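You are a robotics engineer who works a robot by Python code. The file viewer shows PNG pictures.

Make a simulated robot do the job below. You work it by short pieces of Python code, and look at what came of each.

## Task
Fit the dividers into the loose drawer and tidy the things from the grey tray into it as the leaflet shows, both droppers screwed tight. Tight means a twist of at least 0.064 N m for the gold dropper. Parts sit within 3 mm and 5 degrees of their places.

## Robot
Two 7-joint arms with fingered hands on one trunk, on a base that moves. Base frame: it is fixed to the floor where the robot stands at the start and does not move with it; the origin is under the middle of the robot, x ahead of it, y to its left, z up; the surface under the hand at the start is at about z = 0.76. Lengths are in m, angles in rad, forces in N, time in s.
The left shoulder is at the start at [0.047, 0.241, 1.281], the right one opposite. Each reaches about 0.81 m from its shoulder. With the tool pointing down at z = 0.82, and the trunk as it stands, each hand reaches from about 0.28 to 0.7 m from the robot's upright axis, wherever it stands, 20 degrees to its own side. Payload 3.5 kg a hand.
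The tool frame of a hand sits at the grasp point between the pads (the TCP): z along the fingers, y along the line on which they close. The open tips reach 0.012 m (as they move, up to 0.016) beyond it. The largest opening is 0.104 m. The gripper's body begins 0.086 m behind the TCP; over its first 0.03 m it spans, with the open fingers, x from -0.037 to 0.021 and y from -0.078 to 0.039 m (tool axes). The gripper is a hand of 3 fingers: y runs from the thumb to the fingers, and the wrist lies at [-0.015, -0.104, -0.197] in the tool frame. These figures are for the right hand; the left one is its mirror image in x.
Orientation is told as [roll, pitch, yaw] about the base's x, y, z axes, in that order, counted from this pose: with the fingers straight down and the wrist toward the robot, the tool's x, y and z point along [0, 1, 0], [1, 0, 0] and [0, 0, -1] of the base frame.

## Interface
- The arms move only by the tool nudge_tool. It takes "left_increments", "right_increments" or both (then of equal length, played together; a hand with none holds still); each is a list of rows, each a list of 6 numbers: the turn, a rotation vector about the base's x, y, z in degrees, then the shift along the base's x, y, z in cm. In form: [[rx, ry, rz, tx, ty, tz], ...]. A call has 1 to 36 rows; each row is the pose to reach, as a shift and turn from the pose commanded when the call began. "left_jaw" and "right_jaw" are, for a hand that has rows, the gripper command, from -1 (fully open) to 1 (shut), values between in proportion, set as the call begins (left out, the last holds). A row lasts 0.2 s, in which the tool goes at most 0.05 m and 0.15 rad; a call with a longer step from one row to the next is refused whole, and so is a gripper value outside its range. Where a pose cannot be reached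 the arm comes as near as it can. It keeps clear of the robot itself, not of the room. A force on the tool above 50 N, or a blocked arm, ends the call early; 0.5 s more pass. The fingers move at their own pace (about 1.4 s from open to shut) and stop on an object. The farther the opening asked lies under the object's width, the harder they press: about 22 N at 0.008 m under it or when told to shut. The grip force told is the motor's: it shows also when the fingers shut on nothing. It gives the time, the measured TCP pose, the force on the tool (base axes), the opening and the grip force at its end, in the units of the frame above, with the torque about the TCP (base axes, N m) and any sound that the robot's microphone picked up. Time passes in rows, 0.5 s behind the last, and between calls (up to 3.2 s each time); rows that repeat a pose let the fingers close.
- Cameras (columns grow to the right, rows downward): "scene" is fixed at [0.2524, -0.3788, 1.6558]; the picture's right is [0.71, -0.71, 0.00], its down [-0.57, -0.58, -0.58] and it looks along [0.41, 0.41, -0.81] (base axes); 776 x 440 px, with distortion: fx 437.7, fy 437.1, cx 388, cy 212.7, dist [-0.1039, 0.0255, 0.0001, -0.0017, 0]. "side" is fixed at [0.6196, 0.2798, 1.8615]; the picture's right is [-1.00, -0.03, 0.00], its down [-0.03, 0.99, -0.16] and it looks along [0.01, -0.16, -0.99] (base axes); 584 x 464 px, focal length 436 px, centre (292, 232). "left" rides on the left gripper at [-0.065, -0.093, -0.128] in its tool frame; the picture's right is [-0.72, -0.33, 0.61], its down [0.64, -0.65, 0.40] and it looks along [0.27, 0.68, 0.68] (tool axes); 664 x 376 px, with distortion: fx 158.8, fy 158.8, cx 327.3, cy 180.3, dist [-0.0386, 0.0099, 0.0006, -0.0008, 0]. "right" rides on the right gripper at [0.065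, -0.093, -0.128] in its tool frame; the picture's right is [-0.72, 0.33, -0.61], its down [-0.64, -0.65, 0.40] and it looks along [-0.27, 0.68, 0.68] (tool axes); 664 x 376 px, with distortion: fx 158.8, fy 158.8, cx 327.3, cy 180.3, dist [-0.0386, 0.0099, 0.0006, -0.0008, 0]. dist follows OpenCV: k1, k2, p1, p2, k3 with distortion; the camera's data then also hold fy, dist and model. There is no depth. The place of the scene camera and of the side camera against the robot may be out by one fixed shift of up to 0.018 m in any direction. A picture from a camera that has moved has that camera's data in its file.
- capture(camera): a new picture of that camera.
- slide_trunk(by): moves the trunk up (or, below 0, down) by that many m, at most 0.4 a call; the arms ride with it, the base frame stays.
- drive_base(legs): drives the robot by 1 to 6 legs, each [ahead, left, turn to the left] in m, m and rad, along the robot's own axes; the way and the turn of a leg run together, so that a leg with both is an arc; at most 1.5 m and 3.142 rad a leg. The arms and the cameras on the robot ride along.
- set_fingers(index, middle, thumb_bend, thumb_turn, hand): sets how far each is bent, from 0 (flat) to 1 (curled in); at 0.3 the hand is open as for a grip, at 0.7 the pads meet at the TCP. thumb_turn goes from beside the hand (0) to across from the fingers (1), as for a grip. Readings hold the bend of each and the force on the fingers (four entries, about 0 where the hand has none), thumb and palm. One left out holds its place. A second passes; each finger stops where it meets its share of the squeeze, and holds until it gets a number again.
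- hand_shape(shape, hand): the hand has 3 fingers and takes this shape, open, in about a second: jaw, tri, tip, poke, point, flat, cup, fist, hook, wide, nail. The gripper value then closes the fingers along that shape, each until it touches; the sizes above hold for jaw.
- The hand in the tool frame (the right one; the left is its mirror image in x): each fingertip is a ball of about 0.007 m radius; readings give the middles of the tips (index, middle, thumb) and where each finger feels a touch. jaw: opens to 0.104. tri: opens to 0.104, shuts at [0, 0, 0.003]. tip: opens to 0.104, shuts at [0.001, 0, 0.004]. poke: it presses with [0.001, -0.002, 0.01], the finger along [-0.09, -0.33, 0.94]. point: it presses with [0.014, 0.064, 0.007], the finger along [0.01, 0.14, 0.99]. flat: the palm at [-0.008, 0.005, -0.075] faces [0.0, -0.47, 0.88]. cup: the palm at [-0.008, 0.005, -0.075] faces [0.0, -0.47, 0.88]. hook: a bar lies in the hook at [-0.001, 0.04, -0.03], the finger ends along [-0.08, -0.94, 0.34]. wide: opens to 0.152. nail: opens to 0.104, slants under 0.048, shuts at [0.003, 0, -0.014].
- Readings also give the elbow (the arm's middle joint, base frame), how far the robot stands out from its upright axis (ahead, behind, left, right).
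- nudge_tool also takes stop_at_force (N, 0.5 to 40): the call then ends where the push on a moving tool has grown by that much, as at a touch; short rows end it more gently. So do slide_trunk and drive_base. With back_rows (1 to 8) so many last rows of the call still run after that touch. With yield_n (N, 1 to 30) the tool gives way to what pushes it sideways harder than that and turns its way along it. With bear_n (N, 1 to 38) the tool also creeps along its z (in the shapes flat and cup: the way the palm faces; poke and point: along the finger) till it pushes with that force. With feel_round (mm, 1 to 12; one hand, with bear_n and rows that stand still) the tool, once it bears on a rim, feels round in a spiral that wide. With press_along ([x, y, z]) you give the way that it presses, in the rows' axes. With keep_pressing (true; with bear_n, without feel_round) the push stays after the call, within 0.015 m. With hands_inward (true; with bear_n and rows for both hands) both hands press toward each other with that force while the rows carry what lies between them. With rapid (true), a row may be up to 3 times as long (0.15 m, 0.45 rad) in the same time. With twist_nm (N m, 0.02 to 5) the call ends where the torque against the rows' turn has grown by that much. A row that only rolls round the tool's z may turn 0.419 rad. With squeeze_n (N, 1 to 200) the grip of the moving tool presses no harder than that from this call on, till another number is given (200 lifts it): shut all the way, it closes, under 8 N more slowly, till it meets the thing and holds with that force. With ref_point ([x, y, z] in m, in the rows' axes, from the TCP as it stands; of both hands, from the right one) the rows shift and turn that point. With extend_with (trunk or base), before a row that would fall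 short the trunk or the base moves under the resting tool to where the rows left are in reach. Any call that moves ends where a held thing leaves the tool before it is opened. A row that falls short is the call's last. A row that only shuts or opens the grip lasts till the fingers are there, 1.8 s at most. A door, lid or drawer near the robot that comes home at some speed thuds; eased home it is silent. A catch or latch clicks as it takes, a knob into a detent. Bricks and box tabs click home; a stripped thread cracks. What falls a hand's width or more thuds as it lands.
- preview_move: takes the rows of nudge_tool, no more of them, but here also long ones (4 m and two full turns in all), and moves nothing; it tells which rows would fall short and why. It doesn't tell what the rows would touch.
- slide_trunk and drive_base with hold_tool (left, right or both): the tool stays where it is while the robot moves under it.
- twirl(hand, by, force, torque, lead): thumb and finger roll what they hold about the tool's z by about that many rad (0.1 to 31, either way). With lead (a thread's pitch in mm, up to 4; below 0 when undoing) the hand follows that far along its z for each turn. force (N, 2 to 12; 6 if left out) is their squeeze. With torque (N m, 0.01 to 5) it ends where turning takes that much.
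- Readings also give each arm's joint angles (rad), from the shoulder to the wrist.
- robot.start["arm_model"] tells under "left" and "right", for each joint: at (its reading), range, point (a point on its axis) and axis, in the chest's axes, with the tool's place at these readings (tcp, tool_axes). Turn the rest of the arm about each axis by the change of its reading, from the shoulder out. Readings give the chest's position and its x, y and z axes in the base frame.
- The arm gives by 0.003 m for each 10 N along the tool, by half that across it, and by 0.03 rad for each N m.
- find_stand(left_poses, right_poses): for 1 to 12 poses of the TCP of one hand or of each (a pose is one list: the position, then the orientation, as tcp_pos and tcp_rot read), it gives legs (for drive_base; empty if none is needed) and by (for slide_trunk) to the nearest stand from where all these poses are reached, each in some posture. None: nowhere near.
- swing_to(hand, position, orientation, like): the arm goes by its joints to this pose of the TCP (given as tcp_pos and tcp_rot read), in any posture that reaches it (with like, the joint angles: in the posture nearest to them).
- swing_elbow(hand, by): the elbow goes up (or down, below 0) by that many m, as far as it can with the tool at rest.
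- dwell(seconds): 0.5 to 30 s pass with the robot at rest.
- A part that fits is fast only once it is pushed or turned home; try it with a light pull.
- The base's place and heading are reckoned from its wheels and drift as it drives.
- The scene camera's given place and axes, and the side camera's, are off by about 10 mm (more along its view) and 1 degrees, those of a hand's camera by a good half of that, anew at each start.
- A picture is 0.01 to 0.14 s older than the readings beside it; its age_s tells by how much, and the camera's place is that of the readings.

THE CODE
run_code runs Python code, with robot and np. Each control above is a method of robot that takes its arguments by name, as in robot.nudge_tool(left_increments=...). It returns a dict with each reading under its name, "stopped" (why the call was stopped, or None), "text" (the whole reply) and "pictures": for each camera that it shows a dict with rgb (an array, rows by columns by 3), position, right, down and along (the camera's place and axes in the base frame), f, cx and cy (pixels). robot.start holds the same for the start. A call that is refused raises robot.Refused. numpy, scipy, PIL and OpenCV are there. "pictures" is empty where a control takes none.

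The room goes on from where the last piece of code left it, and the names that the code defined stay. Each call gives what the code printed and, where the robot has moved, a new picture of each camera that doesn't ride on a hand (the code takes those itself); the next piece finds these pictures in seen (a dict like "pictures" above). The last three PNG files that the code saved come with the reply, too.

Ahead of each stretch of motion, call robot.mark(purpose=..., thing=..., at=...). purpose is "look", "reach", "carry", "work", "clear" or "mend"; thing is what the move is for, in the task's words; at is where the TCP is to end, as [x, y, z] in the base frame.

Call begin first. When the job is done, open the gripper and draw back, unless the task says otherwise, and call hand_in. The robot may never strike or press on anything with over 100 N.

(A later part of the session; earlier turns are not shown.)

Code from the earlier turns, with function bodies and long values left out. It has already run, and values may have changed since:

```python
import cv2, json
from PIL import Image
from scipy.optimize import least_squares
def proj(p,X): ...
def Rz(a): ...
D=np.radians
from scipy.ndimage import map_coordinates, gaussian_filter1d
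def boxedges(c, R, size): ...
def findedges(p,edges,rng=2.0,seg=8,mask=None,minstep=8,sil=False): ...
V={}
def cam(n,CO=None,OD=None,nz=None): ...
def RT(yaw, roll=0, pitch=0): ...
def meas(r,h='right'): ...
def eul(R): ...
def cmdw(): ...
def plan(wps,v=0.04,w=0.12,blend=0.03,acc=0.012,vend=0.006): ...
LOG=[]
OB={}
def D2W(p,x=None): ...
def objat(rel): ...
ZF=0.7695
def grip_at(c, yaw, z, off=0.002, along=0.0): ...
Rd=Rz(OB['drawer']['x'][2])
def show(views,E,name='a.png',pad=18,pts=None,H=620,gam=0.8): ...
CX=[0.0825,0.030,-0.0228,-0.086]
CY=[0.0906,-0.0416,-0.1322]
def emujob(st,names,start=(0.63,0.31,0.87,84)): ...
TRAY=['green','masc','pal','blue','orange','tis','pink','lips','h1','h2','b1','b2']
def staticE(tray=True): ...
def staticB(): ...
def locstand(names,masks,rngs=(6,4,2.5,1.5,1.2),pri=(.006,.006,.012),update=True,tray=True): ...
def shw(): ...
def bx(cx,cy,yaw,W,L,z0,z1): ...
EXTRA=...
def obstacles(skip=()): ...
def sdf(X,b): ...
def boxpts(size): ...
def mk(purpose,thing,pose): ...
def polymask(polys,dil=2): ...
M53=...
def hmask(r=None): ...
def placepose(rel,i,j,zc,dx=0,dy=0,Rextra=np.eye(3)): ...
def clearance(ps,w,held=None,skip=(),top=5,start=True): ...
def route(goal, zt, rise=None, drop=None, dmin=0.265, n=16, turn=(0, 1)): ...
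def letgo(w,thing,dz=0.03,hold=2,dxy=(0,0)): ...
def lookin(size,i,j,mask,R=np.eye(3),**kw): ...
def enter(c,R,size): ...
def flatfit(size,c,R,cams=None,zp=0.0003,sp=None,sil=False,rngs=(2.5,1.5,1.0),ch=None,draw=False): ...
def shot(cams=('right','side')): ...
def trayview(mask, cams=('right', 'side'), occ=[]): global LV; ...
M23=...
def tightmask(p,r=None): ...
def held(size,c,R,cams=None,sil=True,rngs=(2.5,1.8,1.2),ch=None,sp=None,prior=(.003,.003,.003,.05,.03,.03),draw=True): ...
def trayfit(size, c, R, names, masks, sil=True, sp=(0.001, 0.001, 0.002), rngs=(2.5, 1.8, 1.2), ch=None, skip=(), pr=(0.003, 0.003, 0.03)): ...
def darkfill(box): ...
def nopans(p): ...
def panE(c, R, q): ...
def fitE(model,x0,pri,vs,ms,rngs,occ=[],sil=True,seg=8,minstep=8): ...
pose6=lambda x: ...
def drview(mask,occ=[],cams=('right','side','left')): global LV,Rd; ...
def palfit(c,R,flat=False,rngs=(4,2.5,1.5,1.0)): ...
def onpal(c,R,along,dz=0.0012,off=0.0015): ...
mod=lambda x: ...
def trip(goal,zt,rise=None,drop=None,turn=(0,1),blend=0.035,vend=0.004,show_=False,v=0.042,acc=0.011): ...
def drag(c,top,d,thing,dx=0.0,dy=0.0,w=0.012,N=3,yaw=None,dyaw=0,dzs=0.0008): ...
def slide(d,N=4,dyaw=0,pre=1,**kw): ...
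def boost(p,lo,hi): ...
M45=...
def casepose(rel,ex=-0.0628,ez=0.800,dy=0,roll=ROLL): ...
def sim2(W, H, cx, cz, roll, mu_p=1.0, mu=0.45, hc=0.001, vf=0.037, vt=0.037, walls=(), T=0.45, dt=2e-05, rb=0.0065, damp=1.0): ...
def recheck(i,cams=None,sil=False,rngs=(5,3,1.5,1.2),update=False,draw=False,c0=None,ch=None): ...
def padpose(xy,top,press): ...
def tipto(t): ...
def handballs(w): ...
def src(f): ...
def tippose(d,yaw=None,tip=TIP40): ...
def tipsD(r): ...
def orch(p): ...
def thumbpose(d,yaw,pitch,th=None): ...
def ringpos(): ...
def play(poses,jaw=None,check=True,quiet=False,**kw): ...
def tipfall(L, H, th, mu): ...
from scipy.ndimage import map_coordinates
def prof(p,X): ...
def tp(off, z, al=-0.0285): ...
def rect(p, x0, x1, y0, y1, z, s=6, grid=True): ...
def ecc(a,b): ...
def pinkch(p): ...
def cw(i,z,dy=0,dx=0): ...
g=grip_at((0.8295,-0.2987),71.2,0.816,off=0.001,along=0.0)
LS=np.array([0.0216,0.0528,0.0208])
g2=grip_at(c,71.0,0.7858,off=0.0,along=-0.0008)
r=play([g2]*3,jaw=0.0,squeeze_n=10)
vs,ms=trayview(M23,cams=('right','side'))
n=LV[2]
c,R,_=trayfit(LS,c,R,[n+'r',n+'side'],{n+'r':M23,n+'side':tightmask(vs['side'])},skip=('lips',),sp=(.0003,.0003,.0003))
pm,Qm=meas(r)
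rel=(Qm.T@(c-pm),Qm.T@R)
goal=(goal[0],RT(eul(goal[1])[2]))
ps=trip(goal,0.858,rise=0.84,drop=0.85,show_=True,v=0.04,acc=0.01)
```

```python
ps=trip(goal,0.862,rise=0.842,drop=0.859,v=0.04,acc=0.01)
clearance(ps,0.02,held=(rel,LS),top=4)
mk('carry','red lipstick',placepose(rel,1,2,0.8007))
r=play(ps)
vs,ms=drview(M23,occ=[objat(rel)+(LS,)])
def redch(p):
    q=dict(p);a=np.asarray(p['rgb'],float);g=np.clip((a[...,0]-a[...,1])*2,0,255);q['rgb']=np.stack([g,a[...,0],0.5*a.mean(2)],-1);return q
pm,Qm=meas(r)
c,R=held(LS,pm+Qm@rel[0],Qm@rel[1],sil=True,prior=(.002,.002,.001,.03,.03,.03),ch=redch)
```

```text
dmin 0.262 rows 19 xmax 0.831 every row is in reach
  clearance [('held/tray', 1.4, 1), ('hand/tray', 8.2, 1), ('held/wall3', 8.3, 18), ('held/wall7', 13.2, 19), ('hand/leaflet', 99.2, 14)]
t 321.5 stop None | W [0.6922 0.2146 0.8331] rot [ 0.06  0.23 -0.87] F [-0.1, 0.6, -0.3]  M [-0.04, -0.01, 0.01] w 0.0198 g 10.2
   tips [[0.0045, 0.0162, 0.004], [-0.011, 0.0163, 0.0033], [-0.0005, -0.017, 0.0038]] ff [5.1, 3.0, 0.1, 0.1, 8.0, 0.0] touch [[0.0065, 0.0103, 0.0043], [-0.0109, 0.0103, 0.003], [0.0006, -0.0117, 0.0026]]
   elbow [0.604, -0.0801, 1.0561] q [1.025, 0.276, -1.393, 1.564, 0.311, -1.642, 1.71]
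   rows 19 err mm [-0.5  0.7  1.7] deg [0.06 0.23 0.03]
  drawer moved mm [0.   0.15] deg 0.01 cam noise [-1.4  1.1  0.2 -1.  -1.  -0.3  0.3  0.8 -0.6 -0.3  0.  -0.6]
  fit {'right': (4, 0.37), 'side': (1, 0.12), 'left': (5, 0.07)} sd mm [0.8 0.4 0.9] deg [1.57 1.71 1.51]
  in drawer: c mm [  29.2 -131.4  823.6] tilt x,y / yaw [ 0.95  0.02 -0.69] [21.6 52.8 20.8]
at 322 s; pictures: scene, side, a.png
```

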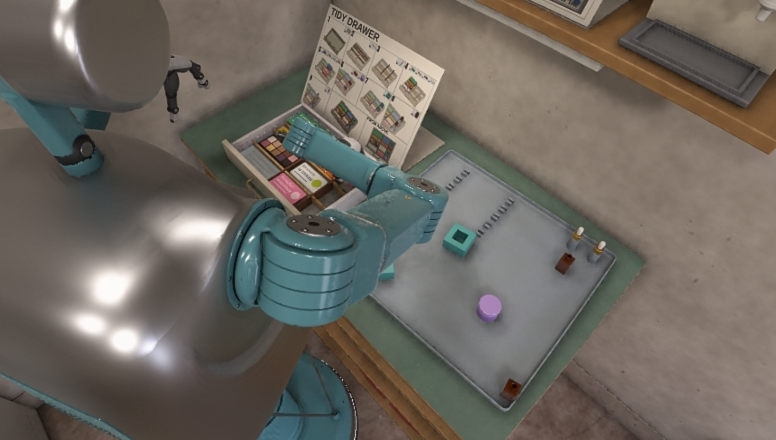

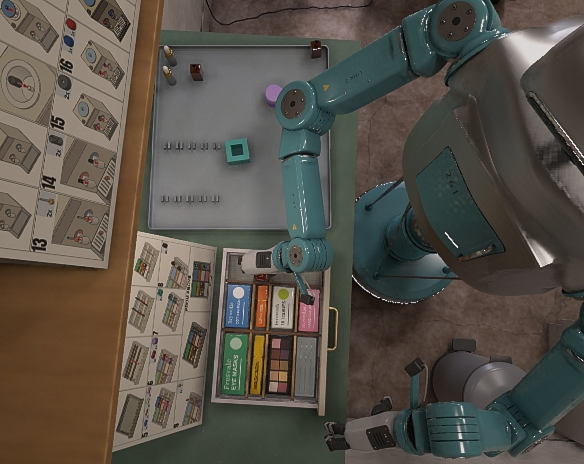

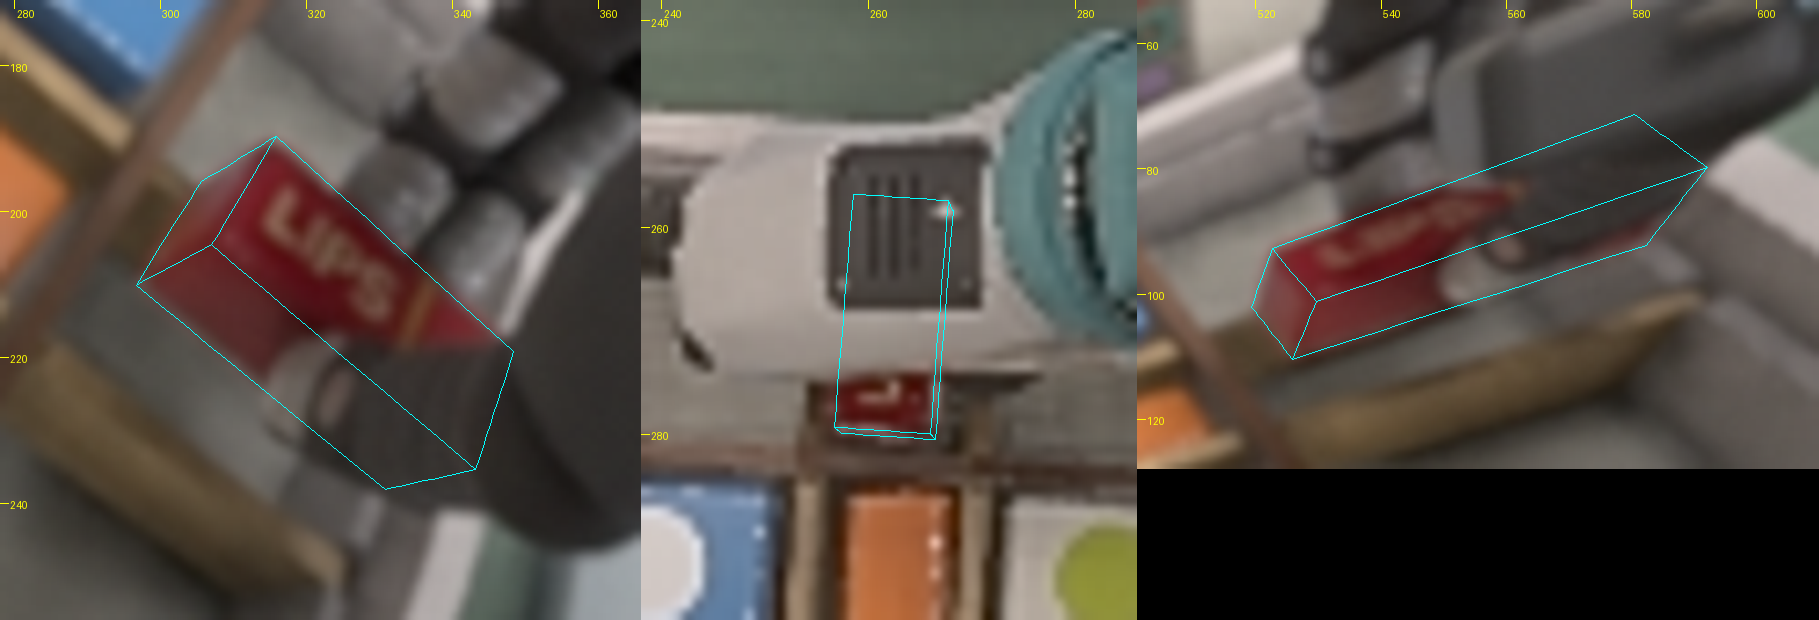

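```python
p,Q=cmdw();gl=(np.r_[p[:2]+(Rd@[0.0008,-0.0006,0])[:2],0.8090],Rz(D(0.4))@Q)
r=play(plan([gl],v=0.012,acc=0.005,vend=0.003));print(tipsD(r))
vs,ms=drview(M23,occ=[objat(rel)+(LS,)])
pm,Qm=meas(r)
c,R=held(LS,pm+Qm@rel[0],Qm@rel[1],sil=True,prior=(.002,.002,.001,.03,.03,.03),ch=redch)
```

```text
t 322.6 stop None | W [0.6935 0.2138 0.8103] rot [ 0.11  0.23 -0.87] F [0.0, -0.5, 0.4]  M [0.02, 0.02, 0.01] w 0.0198 g 9.7
   tips [[0.0045, 0.0162, 0.004], [-0.011, 0.0163, 0.0033], [-0.0005, -0.017, 0.0038]] ff [5.1, 2.9, 0.0, 0.0, 8.0, 0.0] touch [[0.0062, 0.011, 0.0035], [-0.0119, 0.0114, 0.0041], [-0.0002, -0.0113, 0.0027]]
   elbow [0.5986, -0.075, 1.0466] q [0.993, 0.265, -1.407, 1.506, 0.279, -1.585, 1.717]
   rows 4 err mm [0.1 0.5 1.3] deg [ 0.12  0.23 -0.37]
[[  47.7 -129.4  806.2]
 [  47.9 -144.9  806.9]
 [  14.5 -134.7  806.6]]
  drawer moved mm [-0.06 -0.11] deg -0.0 cam noise [-0.  -0.4  0.1  0.3  0.5  0.3  0.3  0.9 -0.5 -0.4  0.  -0.5]
  fit {'right': (3, 0.19), 'side': (1, 0.44)} sd mm [1.1 0.6 1. ] deg [1.67 1.71 1.64]
  in drawer: c mm [  30.9 -133.8  801.1] tilt x,y / yaw [ 0.72  0.16 -0.33] [21.6 52.8 20.8]
at 323 s; pictures: scene, side, a.png
```

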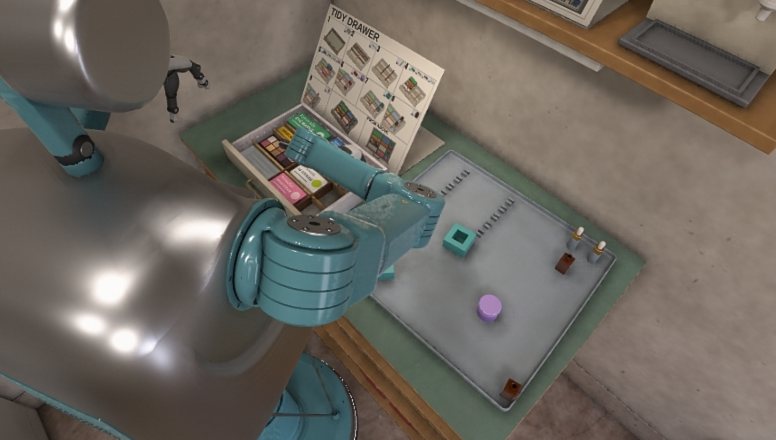

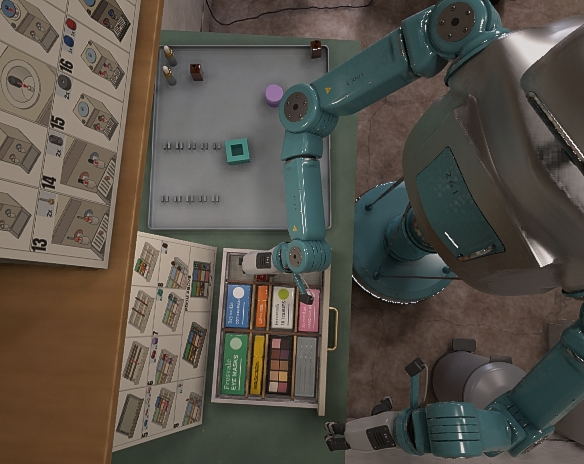

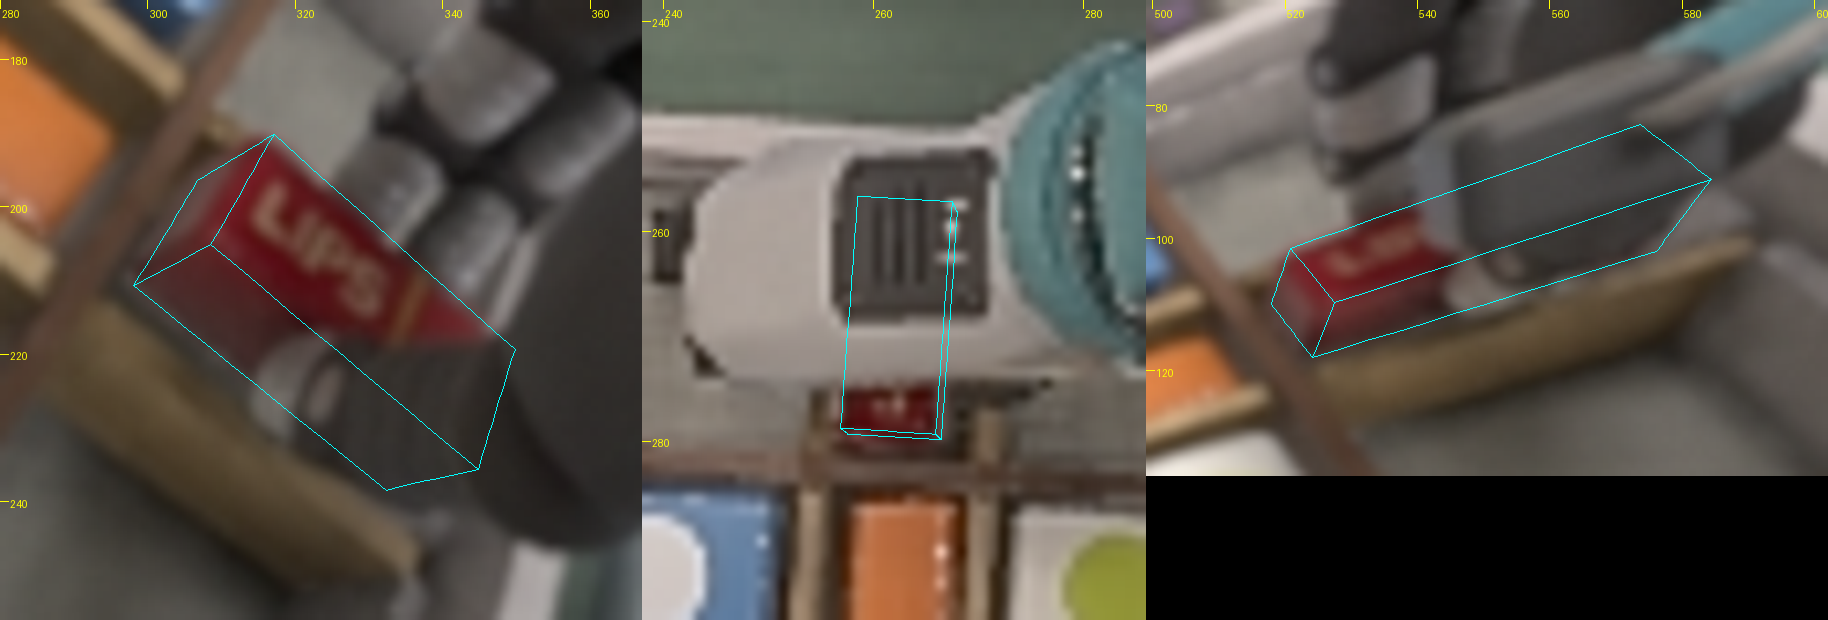

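```python
r=letgo(0.038,'red lipstick',dz=0.038)
c=D2W(np.array([CX[1],CY[2],ZF+LS[2]/2]))
vs,ms=drview(M45,occ=[(c,Rd,LS)])
rows=[rect(cam(k),0.0,0.06,-0.175,-0.09,ZF+LS[2],s=7) for k in(LV[2]+'r',LV[2]+'side',LV[2]+'l')]
Image.fromarray(np.hstack(rows)).save('c.png')
c,R=flatfit(LS,c,Rd,rngs=(4,2.5,1.5,1.0),draw=True,sil=True,ch=redch)
```

```text
t 325.2 stop None | W [0.6937 0.2131 0.8476] rot [ 0.   -0.11 -0.52] F [0.5, 0.3, -1.1]  M [0.03, 0.03, -0.03] w 0.037 g 0.0
   tips [[0.0058, 0.0264, 0.0039], [-0.0113, 0.0261, 0.0045], [0.0005, -0.0275, 0.0032]] ff [0.0, 0.0, 0.0, 0.0, 0.1, 0.0] touch [None, None, None]
   elbow [0.6092, -0.0774, 1.06] q [1.049, 0.29, -1.384, 1.607, 0.33, -1.676, 1.703]
   rows 6 err mm [ 0.3 -0.2  0.6] deg [-0.   -0.11 -0.03]
  drawer moved mm [-0.01  0.04] deg -0.01 cam noise [-0.4 -0.3  0.3  0.2 -0.1  0.6  0.2  0.9 -0.7 -0.4 -0.  -0.5]
  fit {'right': (5, 0.13), 'left': (5, 0.14)} sd mm [0.4 0.7 0.3] deg [0.06 0.06 1.15]
  in drawer: c mm [  32.1 -136.4  779.9] tilt x,y / yaw [-0.   -0.    0.25] [21.6 52.8 20.8]
at 325 s; pictures: scene, side, c.png, a.png
```

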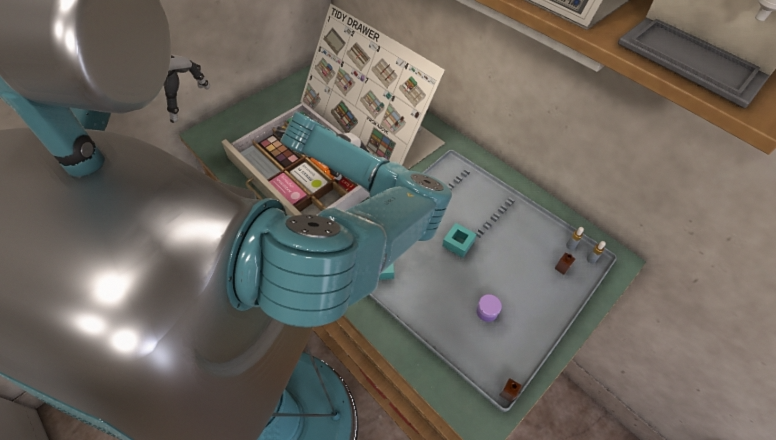

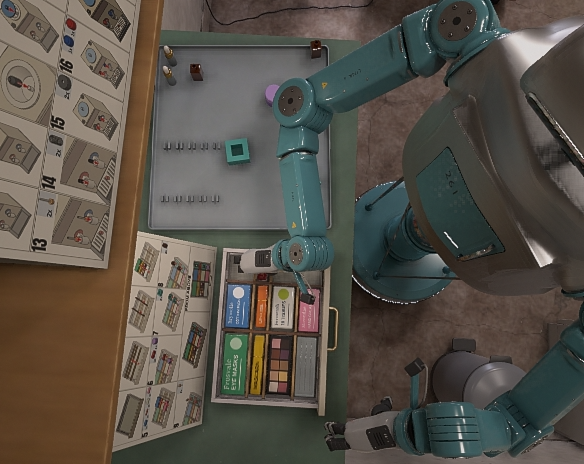

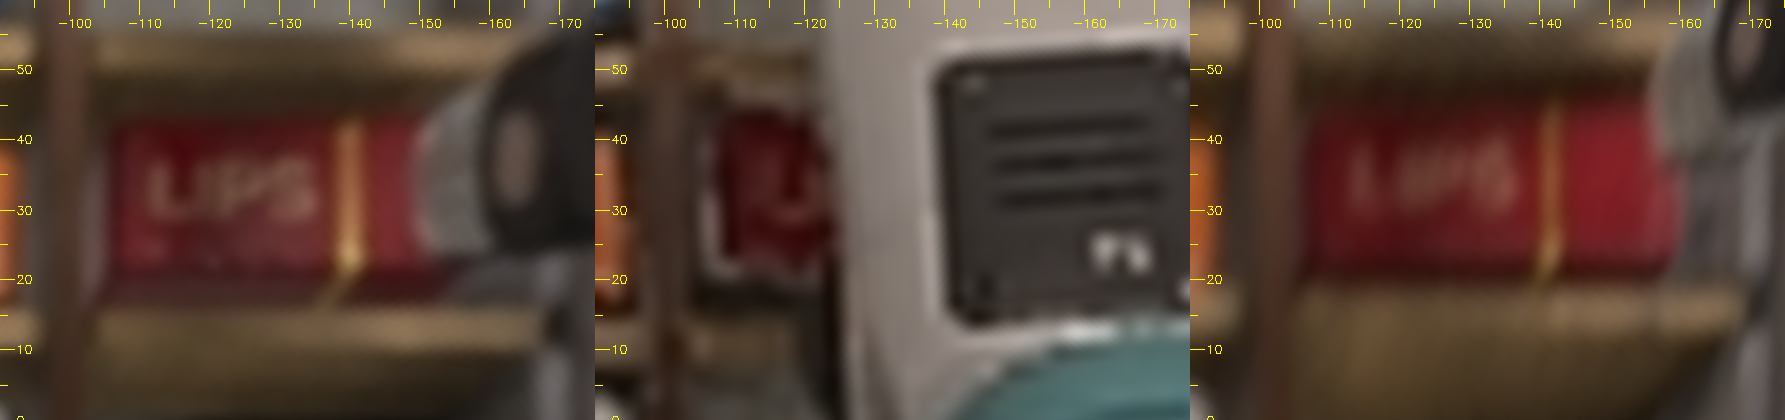

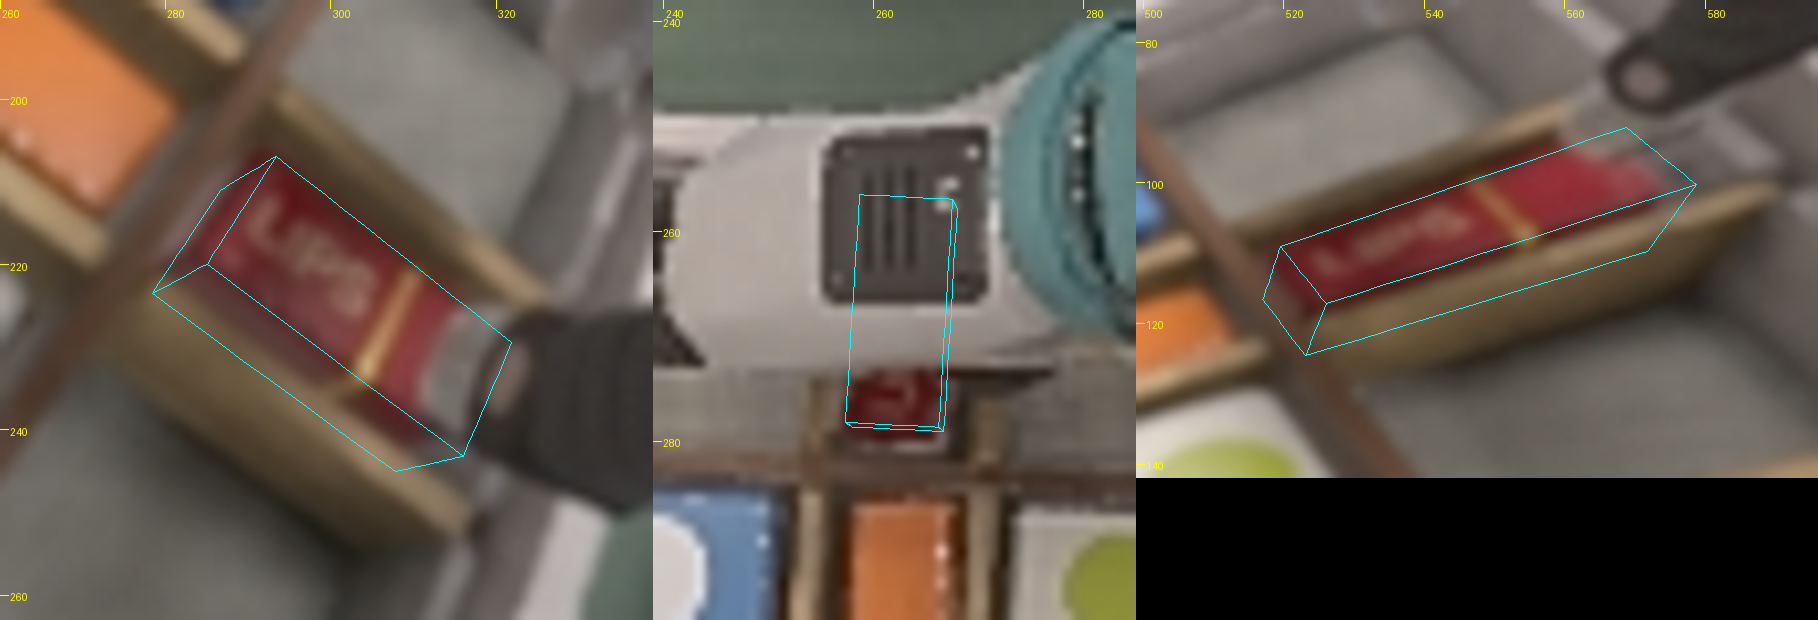

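```python
enter(D2W(np.array([0.032,-0.133,ZF+LS[2]/2])),Rd@Rz(D(1.5)),LS)
print(V['v92_r'].keys())
def toolcam(name):
    v=V[name];p=cam(name);return p
r92=[q for q in LOG if abs(q[2]['t']-270.2)<0.05][0]
def tocam(p,m):
    q=dict(p);q['position']=m[1].T@(p['position']-m[0])
    for k in('right','down','along'): q[k]=m[1].T@np.array(p[k])
    return q
pt=tocam(cam('v92_r'),r92[1]);print(pt['position'])
im=cv2.resize(np.asarray(pt['rgb'],np.uint8)[160:290,290:430],None,fx=9,fy=9,interpolation=cv2.INTER_CUBIC)
im=np.clip(im.astype(float)*1.6,0,255).astype(np.uint8)
def ballout(p,c_,r_,n=60):
    d=c_-p['position'];L=np.linalg.norm(d);u=d/L;a=np.cross(u,[0,0,1.]);a/=np.linalg.norm(a);b=np.cross(u,a);t=np.linspace(0,2*np.pi,n)
    return proj(p,c_+r_/np.sqrt(1-(r_/L)**2)*(np.outer(np.cos(t),a)+np.outer(np.sin(t),b)))
im0=im.copy()
for y in np.arange(-0.07,-0.009,0.01):
    uv=(proj(pt,np.array([[0,y,z] for z in np.linspace(-0.09,0.02,30)]))-[290,160]+0.5)*9;cv2.polylines(im,[uv.astype(np.int32)],False,(255,255,0),1);cv2.putText(im,'y%d'%round(y*1000),tuple(int(v) for v in uv[-1]),0,0.5,(255,0,0),1)
for z in np.arange(-0.09,0.021,0.01):
    uv=(proj(pt,np.array([[0,y,z] for y in np.linspace(-0.07,-0.01,30)]))-[290,160]+0.5)*9;cv2.polylines(im,[uv.astype(np.int32)],False,(0,255,255),1);cv2.putText(im,'z%d'%round(z*1000),tuple(int(v) for v in uv[-1]),0,0.5,(255,0,0),1)
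Image.fromarray(im).save('a.png')
```

```text
dict_keys(['c', 'p', 'stand', 'mask', 'objs', 'nz'])
[ 0.0696 -0.0953 -0.1301]
at 325 s; pictures: a.png
```

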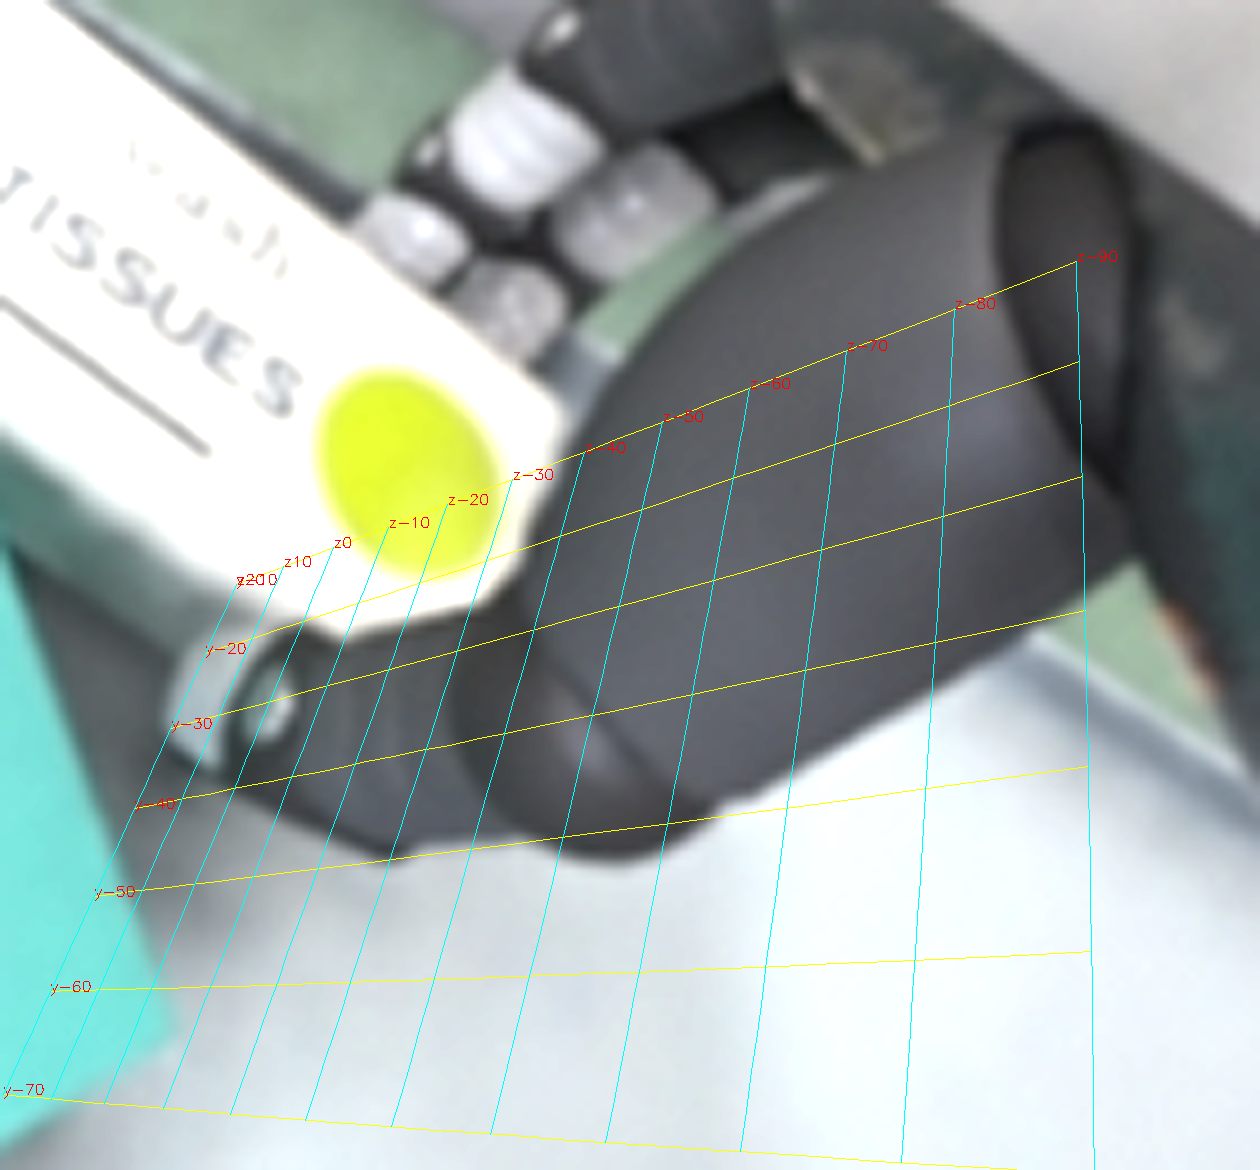

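```python
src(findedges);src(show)
def circ(c_,r_,z,n=48,R_=np.eye(3)):
    t=np.linspace(0,2*np.pi,n+1);return np.array([c_[0],c_[1],0])+np.c_[r_*np.cos(t),r_*np.sin(t),np.full(n+1,z)]
def crop(p,X,lines,s=None,pad=8,size=600,gain=1.0):
    uv=proj(p,X);lo=np.floor(uv.min(0)-pad).astype(int);hi=np.ceil(uv.max(0)+pad).astype(int);H,W_=np.asarray(p['rgb']).shape[:2]
    lo=np.maximum(lo,0);hi=np.minimum(hi,[W_,H]);s=s or size/max(hi-lo)
    im=cv2.resize(np.clip(np.asarray(p['rgb'],float)[lo[1]:hi[1],lo[0]:hi[0]]*gain,0,255).astype(np.uint8),None,fx=s,fy=s,interpolation=cv2.INTER_CUBIC)
    for L in lines:
        q=((proj(p,L)-lo+0.5)*s*16).astype(np.int32);cv2.polylines(im,[q],False,(0,255,255),1,cv2.LINE_AA,4)
    out=np.zeros((size+2,size+2,3),np.uint8);out[:im.shape[0],:im.shape[1]]=im[:size+2,:size+2];return out
J=[0.680,-0.237,0.0235,0.802]
L=[circ(J,J[2],J[3]),circ(J,J[2]-0.0005,0.767)]
Image.fromarray(np.hstack([crop(cam(k),np.vstack(L),L,size=470) for k in('v99_r','v110_r','v110_side','v99_scene')])).save('a.png')
```

```text
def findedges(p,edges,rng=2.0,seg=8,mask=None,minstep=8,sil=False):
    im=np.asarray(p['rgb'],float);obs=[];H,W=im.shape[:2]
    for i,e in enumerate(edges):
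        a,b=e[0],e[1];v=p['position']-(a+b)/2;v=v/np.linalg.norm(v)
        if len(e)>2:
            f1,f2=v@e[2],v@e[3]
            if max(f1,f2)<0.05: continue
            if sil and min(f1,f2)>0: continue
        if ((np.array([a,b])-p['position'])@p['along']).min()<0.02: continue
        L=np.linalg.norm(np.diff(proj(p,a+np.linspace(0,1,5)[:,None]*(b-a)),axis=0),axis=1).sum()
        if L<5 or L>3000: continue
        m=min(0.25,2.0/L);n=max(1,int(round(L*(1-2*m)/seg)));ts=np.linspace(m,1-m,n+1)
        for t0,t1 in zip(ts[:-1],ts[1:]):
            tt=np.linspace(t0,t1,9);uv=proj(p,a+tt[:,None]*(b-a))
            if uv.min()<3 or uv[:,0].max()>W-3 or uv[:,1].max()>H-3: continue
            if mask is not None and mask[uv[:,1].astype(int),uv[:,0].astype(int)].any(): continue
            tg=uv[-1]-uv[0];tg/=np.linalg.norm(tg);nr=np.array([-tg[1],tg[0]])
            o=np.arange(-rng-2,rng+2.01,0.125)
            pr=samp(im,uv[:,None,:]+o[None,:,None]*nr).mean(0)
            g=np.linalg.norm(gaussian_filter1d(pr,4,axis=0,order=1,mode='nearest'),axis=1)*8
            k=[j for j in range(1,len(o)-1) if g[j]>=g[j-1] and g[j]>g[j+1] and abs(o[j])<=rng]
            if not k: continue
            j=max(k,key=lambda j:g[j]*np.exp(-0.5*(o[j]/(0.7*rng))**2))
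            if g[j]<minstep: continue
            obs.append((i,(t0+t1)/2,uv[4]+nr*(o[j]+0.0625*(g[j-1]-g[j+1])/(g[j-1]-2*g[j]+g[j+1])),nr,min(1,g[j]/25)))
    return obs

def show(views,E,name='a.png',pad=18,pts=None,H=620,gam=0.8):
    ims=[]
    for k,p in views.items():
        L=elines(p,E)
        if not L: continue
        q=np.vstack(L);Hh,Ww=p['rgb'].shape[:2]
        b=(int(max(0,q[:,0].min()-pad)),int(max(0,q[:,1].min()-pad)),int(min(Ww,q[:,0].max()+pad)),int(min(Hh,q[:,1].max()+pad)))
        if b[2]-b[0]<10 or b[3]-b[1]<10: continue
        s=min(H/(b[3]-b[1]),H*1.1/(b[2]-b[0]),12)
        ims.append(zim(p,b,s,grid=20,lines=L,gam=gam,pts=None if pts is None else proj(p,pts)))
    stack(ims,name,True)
at 325 s; pictures: a.png
```

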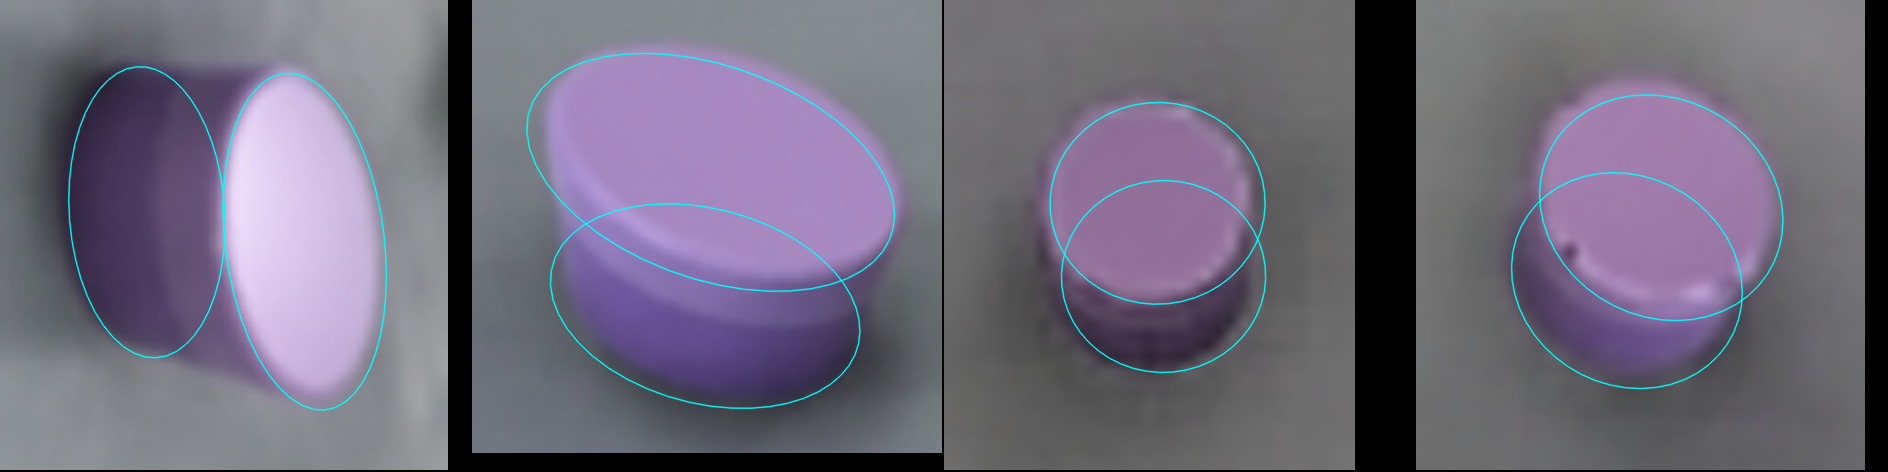

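```python
def hull(p,X):
    uv=proj(p,X).astype(np.float32);h=cv2.convexHull(uv,returnPoints=False).ravel();return proj(p,X[h])
def polydist(H,q):
    a=H;b=np.roll(H,-1,0);d=b-a;L=np.linalg.norm(d,axis=1)+1e-9;nrm=np.c_[d[:,1],-d[:,0]]/L[:,None]
    if ((H.mean(0)-a)*nrm).sum(1).mean()>0: nrm=-nrm
    return ((q[:,None,:]-a[None])*nrm[None]).sum(2)[:,L>0.05].max(1)
def rim(p,chan,H,rng=3,mask=None,n=70,minstep=4):
    # sub-pixel outline near the hull H: steepest fall of chan going outward
    im=chan(np.asarray(p['rgb'],float));Hc=np.vstack([H,H[:1]]);s=np.r_[0,np.cumsum(np.linalg.norm(np.diff(Hc,axis=0),axis=1))]
    t=np.linspace(0,s[-1],n,endpoint=False);f=lambda t:np.c_[np.interp(t%s[-1],s,Hc[:,0]),np.interp(t%s[-1],s,Hc[:,1])]
    q=f(t);tg=f(t+1)-f(t-1);tg/=np.linalg.norm(tg,axis=1)[:,None];nr=np.c_[tg[:,1],-tg[:,0]];nr*=np.sign(((q-H.mean(0))*nr).sum(1))[:,None]
    o=np.arange(-rng-2,rng+2.01,0.125);out=[]
    for a,b in zip(q,nr):
        if a.min()<6 or a[0]>im.shape[1]-6 or a[1]>im.shape[0]-6: continue
        if mask is not None and mask[int(a[1]),int(a[0])]: continue
        uv=a+o[:,None]*b;pr=map_coordinates(im,[uv[:,1],uv[:,0]],order=3,prefilter=False);g=-gaussian_filter1d(pr,3,order=1,mode='nearest')*8
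        g[np.abs(o)>rng]=0;j=g.argmax()
        if g[j]>minstep and abs(o[j])<rng-0.1: out.append(uv[j])
    return np.array(out).reshape(-1,2)
def jarpts(x):
    X,Y,rl,rb,zt,z0=x
    return np.vstack([circ((X,Y),rl-0.0015,zt),circ((X,Y),rl-0.0004,zt-0.0005),circ((X,Y),rl,zt-0.0015),circ((X,Y),rl,zt-0.011),circ((X,Y),rb,z0+0.001),circ((X,Y),rb-0.001,z0)])
purp=lambda a:a[...,2]+0.5*a[...,0]-1.5*a[...,1]
names=['v99_r','v110_r','v111_r','v110_side','v99_scene'];cs=[cam(k) for k in names]
x=np.array([0.682,-0.238,0.023,0.0225,0.802])
for rng in(3,2,1.5):
    O=[rim(p,purp,hull(p,jarpts(np.r_[x,0.767])),rng) for p in cs]
    f=lambda x:np.concatenate([polydist(hull(p,jarpts(np.r_[x,0.767])),q) for p,q in zip(cs,O)])
    s=least_squares(f,x,x_scale=0.001,loss='soft_l1',f_scale=0.4);x=s.x
print((x*1000).round(1),[len(q) for q in O],np.median(np.abs(s.fun)))
J=x.copy();L=[circ(J,J[2],J[4]-0.001),circ(J,J[3],0.767)]
Image.fromarray(np.hstack([crop(cam(k),np.vstack(L),L,size=470) for k in('v99_r','v110_r','v110_side','v99_scene')])).save('a.png')
```

```text
[ 681.2 -235.8   23.    22.1  805.2] [59, 70, 59, 70, 70] 0.441944896440698
at 325 s; pictures: a.png
```

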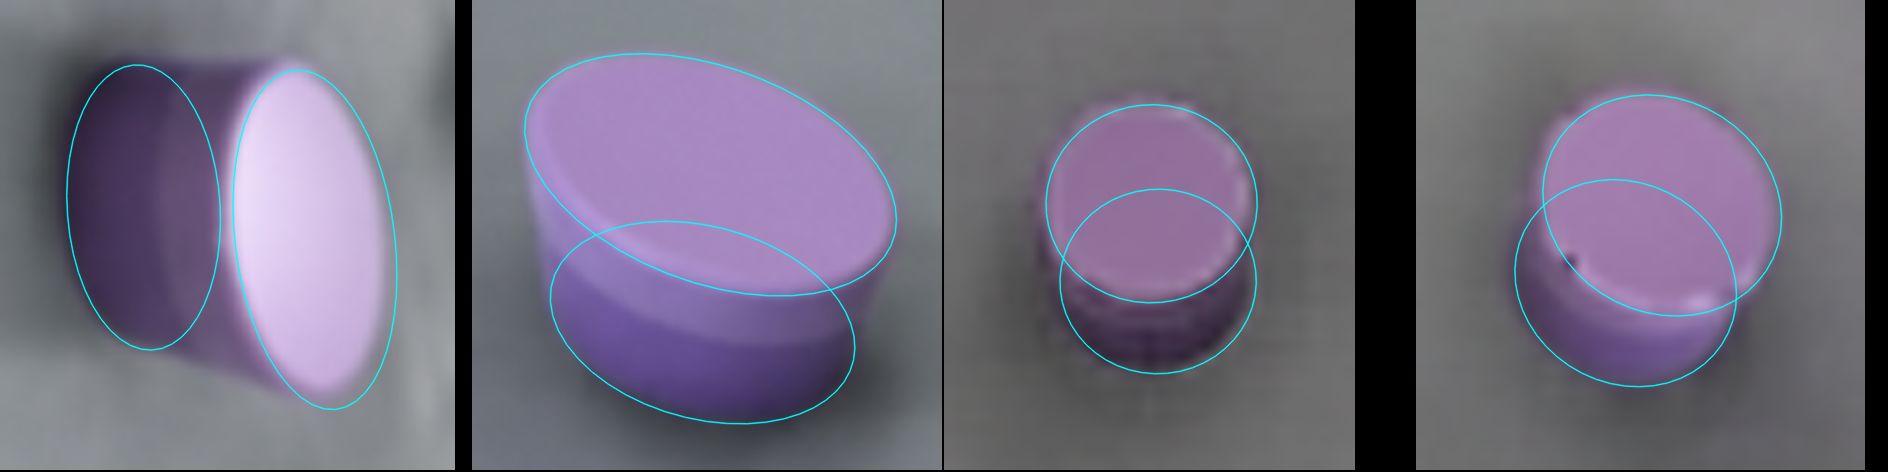

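```python
for k in('jar','jar2'): EXTRA[k]=(np.array([0.682,-0.236,0.7855]),EXTRA[k][1],np.array([EXTRA[k][2][0],EXTRA[k][2][1],0.037]))
g=grip_at((0.682,-0.236),52.5,0.832,off=0.001,along=0.001)
ps=trip(g,0.862,rise=0.85,drop=0.855)
clearance(ps,0.066,top=4)
mk('reach','purple jar',(g[0]-[0,0,0.031],g[1]))
r=play(ps,jaw=0.066)
vs,ms=trayview(M53,cams=('right','side','scene'));n=LV[2]
names=['v99_r','v110_r',n+'r','v110_side'];cs=[cam(k) for k in names];mks=[None,None,M53,None];x=J.copy()
for rng in(3,2,1.5):
    O=[rim(p,purp,hull(p,jarpts(np.r_[x,0.767])),rng,mask=m) for p,m in zip(cs,mks)]
    f=lambda x:np.concatenate([w*polydist(hull(p,jarpts(np.r_[x,0.767])),q) for p,q,w in zip(cs,O,(0.5,0.5,1.5,0.7))])
    s=least_squares(f,x,x_scale=0.001,loss='soft_l1',f_scale=0.4);x=s.x
print((x*1000).round(1),[len(q) for q in O],np.median(np.abs(s.fun)))
J=x.copy();L=[circ(J,J[2],J[4]-0.001),circ(J,J[3],0.767)]
Image.fromarray(np.hstack([crop(cam(k),np.vstack(L),L,size=470,pad=15) for k in names])).save('a.png')
rows=[rect(cam(k),0.0,0.06,-0.175,-0.09,ZF+LS[2],s=7) for k in(n+'side',n+'scene')]
Image.fromarray(np.hstack(rows)).save('c.png')
```

```text
dmin 0.262 rows 15 xmax 0.693 every row is in reach
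  clearance [('hand/jar', 19.0, 15), ('hand/jar2', 19.4, 15), ('hand/wall3', 23.4, 2), ('hand/wall7', 38.3, 1), ('hand/leaflet', 96.2, 1)]
t 328.7 stop None | W [ 0.6807 -0.2335  0.8331] rot [-0.23 -0.23 52.25] F [0.7, 0.4, 0.0]  M [0.01, -0.01, -0.02] w 0.0654 g 0.0
   tips [[0.0063, 0.0402, 0.0042], [-0.0113, 0.04, 0.0033], [-0.0001, -0.0405, 0.0032]] ff [0.0, 0.0, 0.0, 0.1, 0.0, 0.0] touch [None, None, None]
   elbow [0.5094, -0.3982, 1.2731] q [0.154, 1.798, -1.089, 1.92, 0.813, 0.15, 0.483]
   rows 15 err mm [-1.1  1.1  1.1] deg [ 0.04 -0.32 -0.25]
odo [0.03 0.41 2.78] sd [0.56 0.56 0.9 ] nz [-0.9  1.1 -0.1 -0.2 -0.4 -0. ] [(121, 0.21)]
[ 681.  -235.1   23.5   22.7  803.6] [51, 70, 53, 67] 0.2797937278311136
at 329 s; pictures: scene, side, a.png, c.png
```

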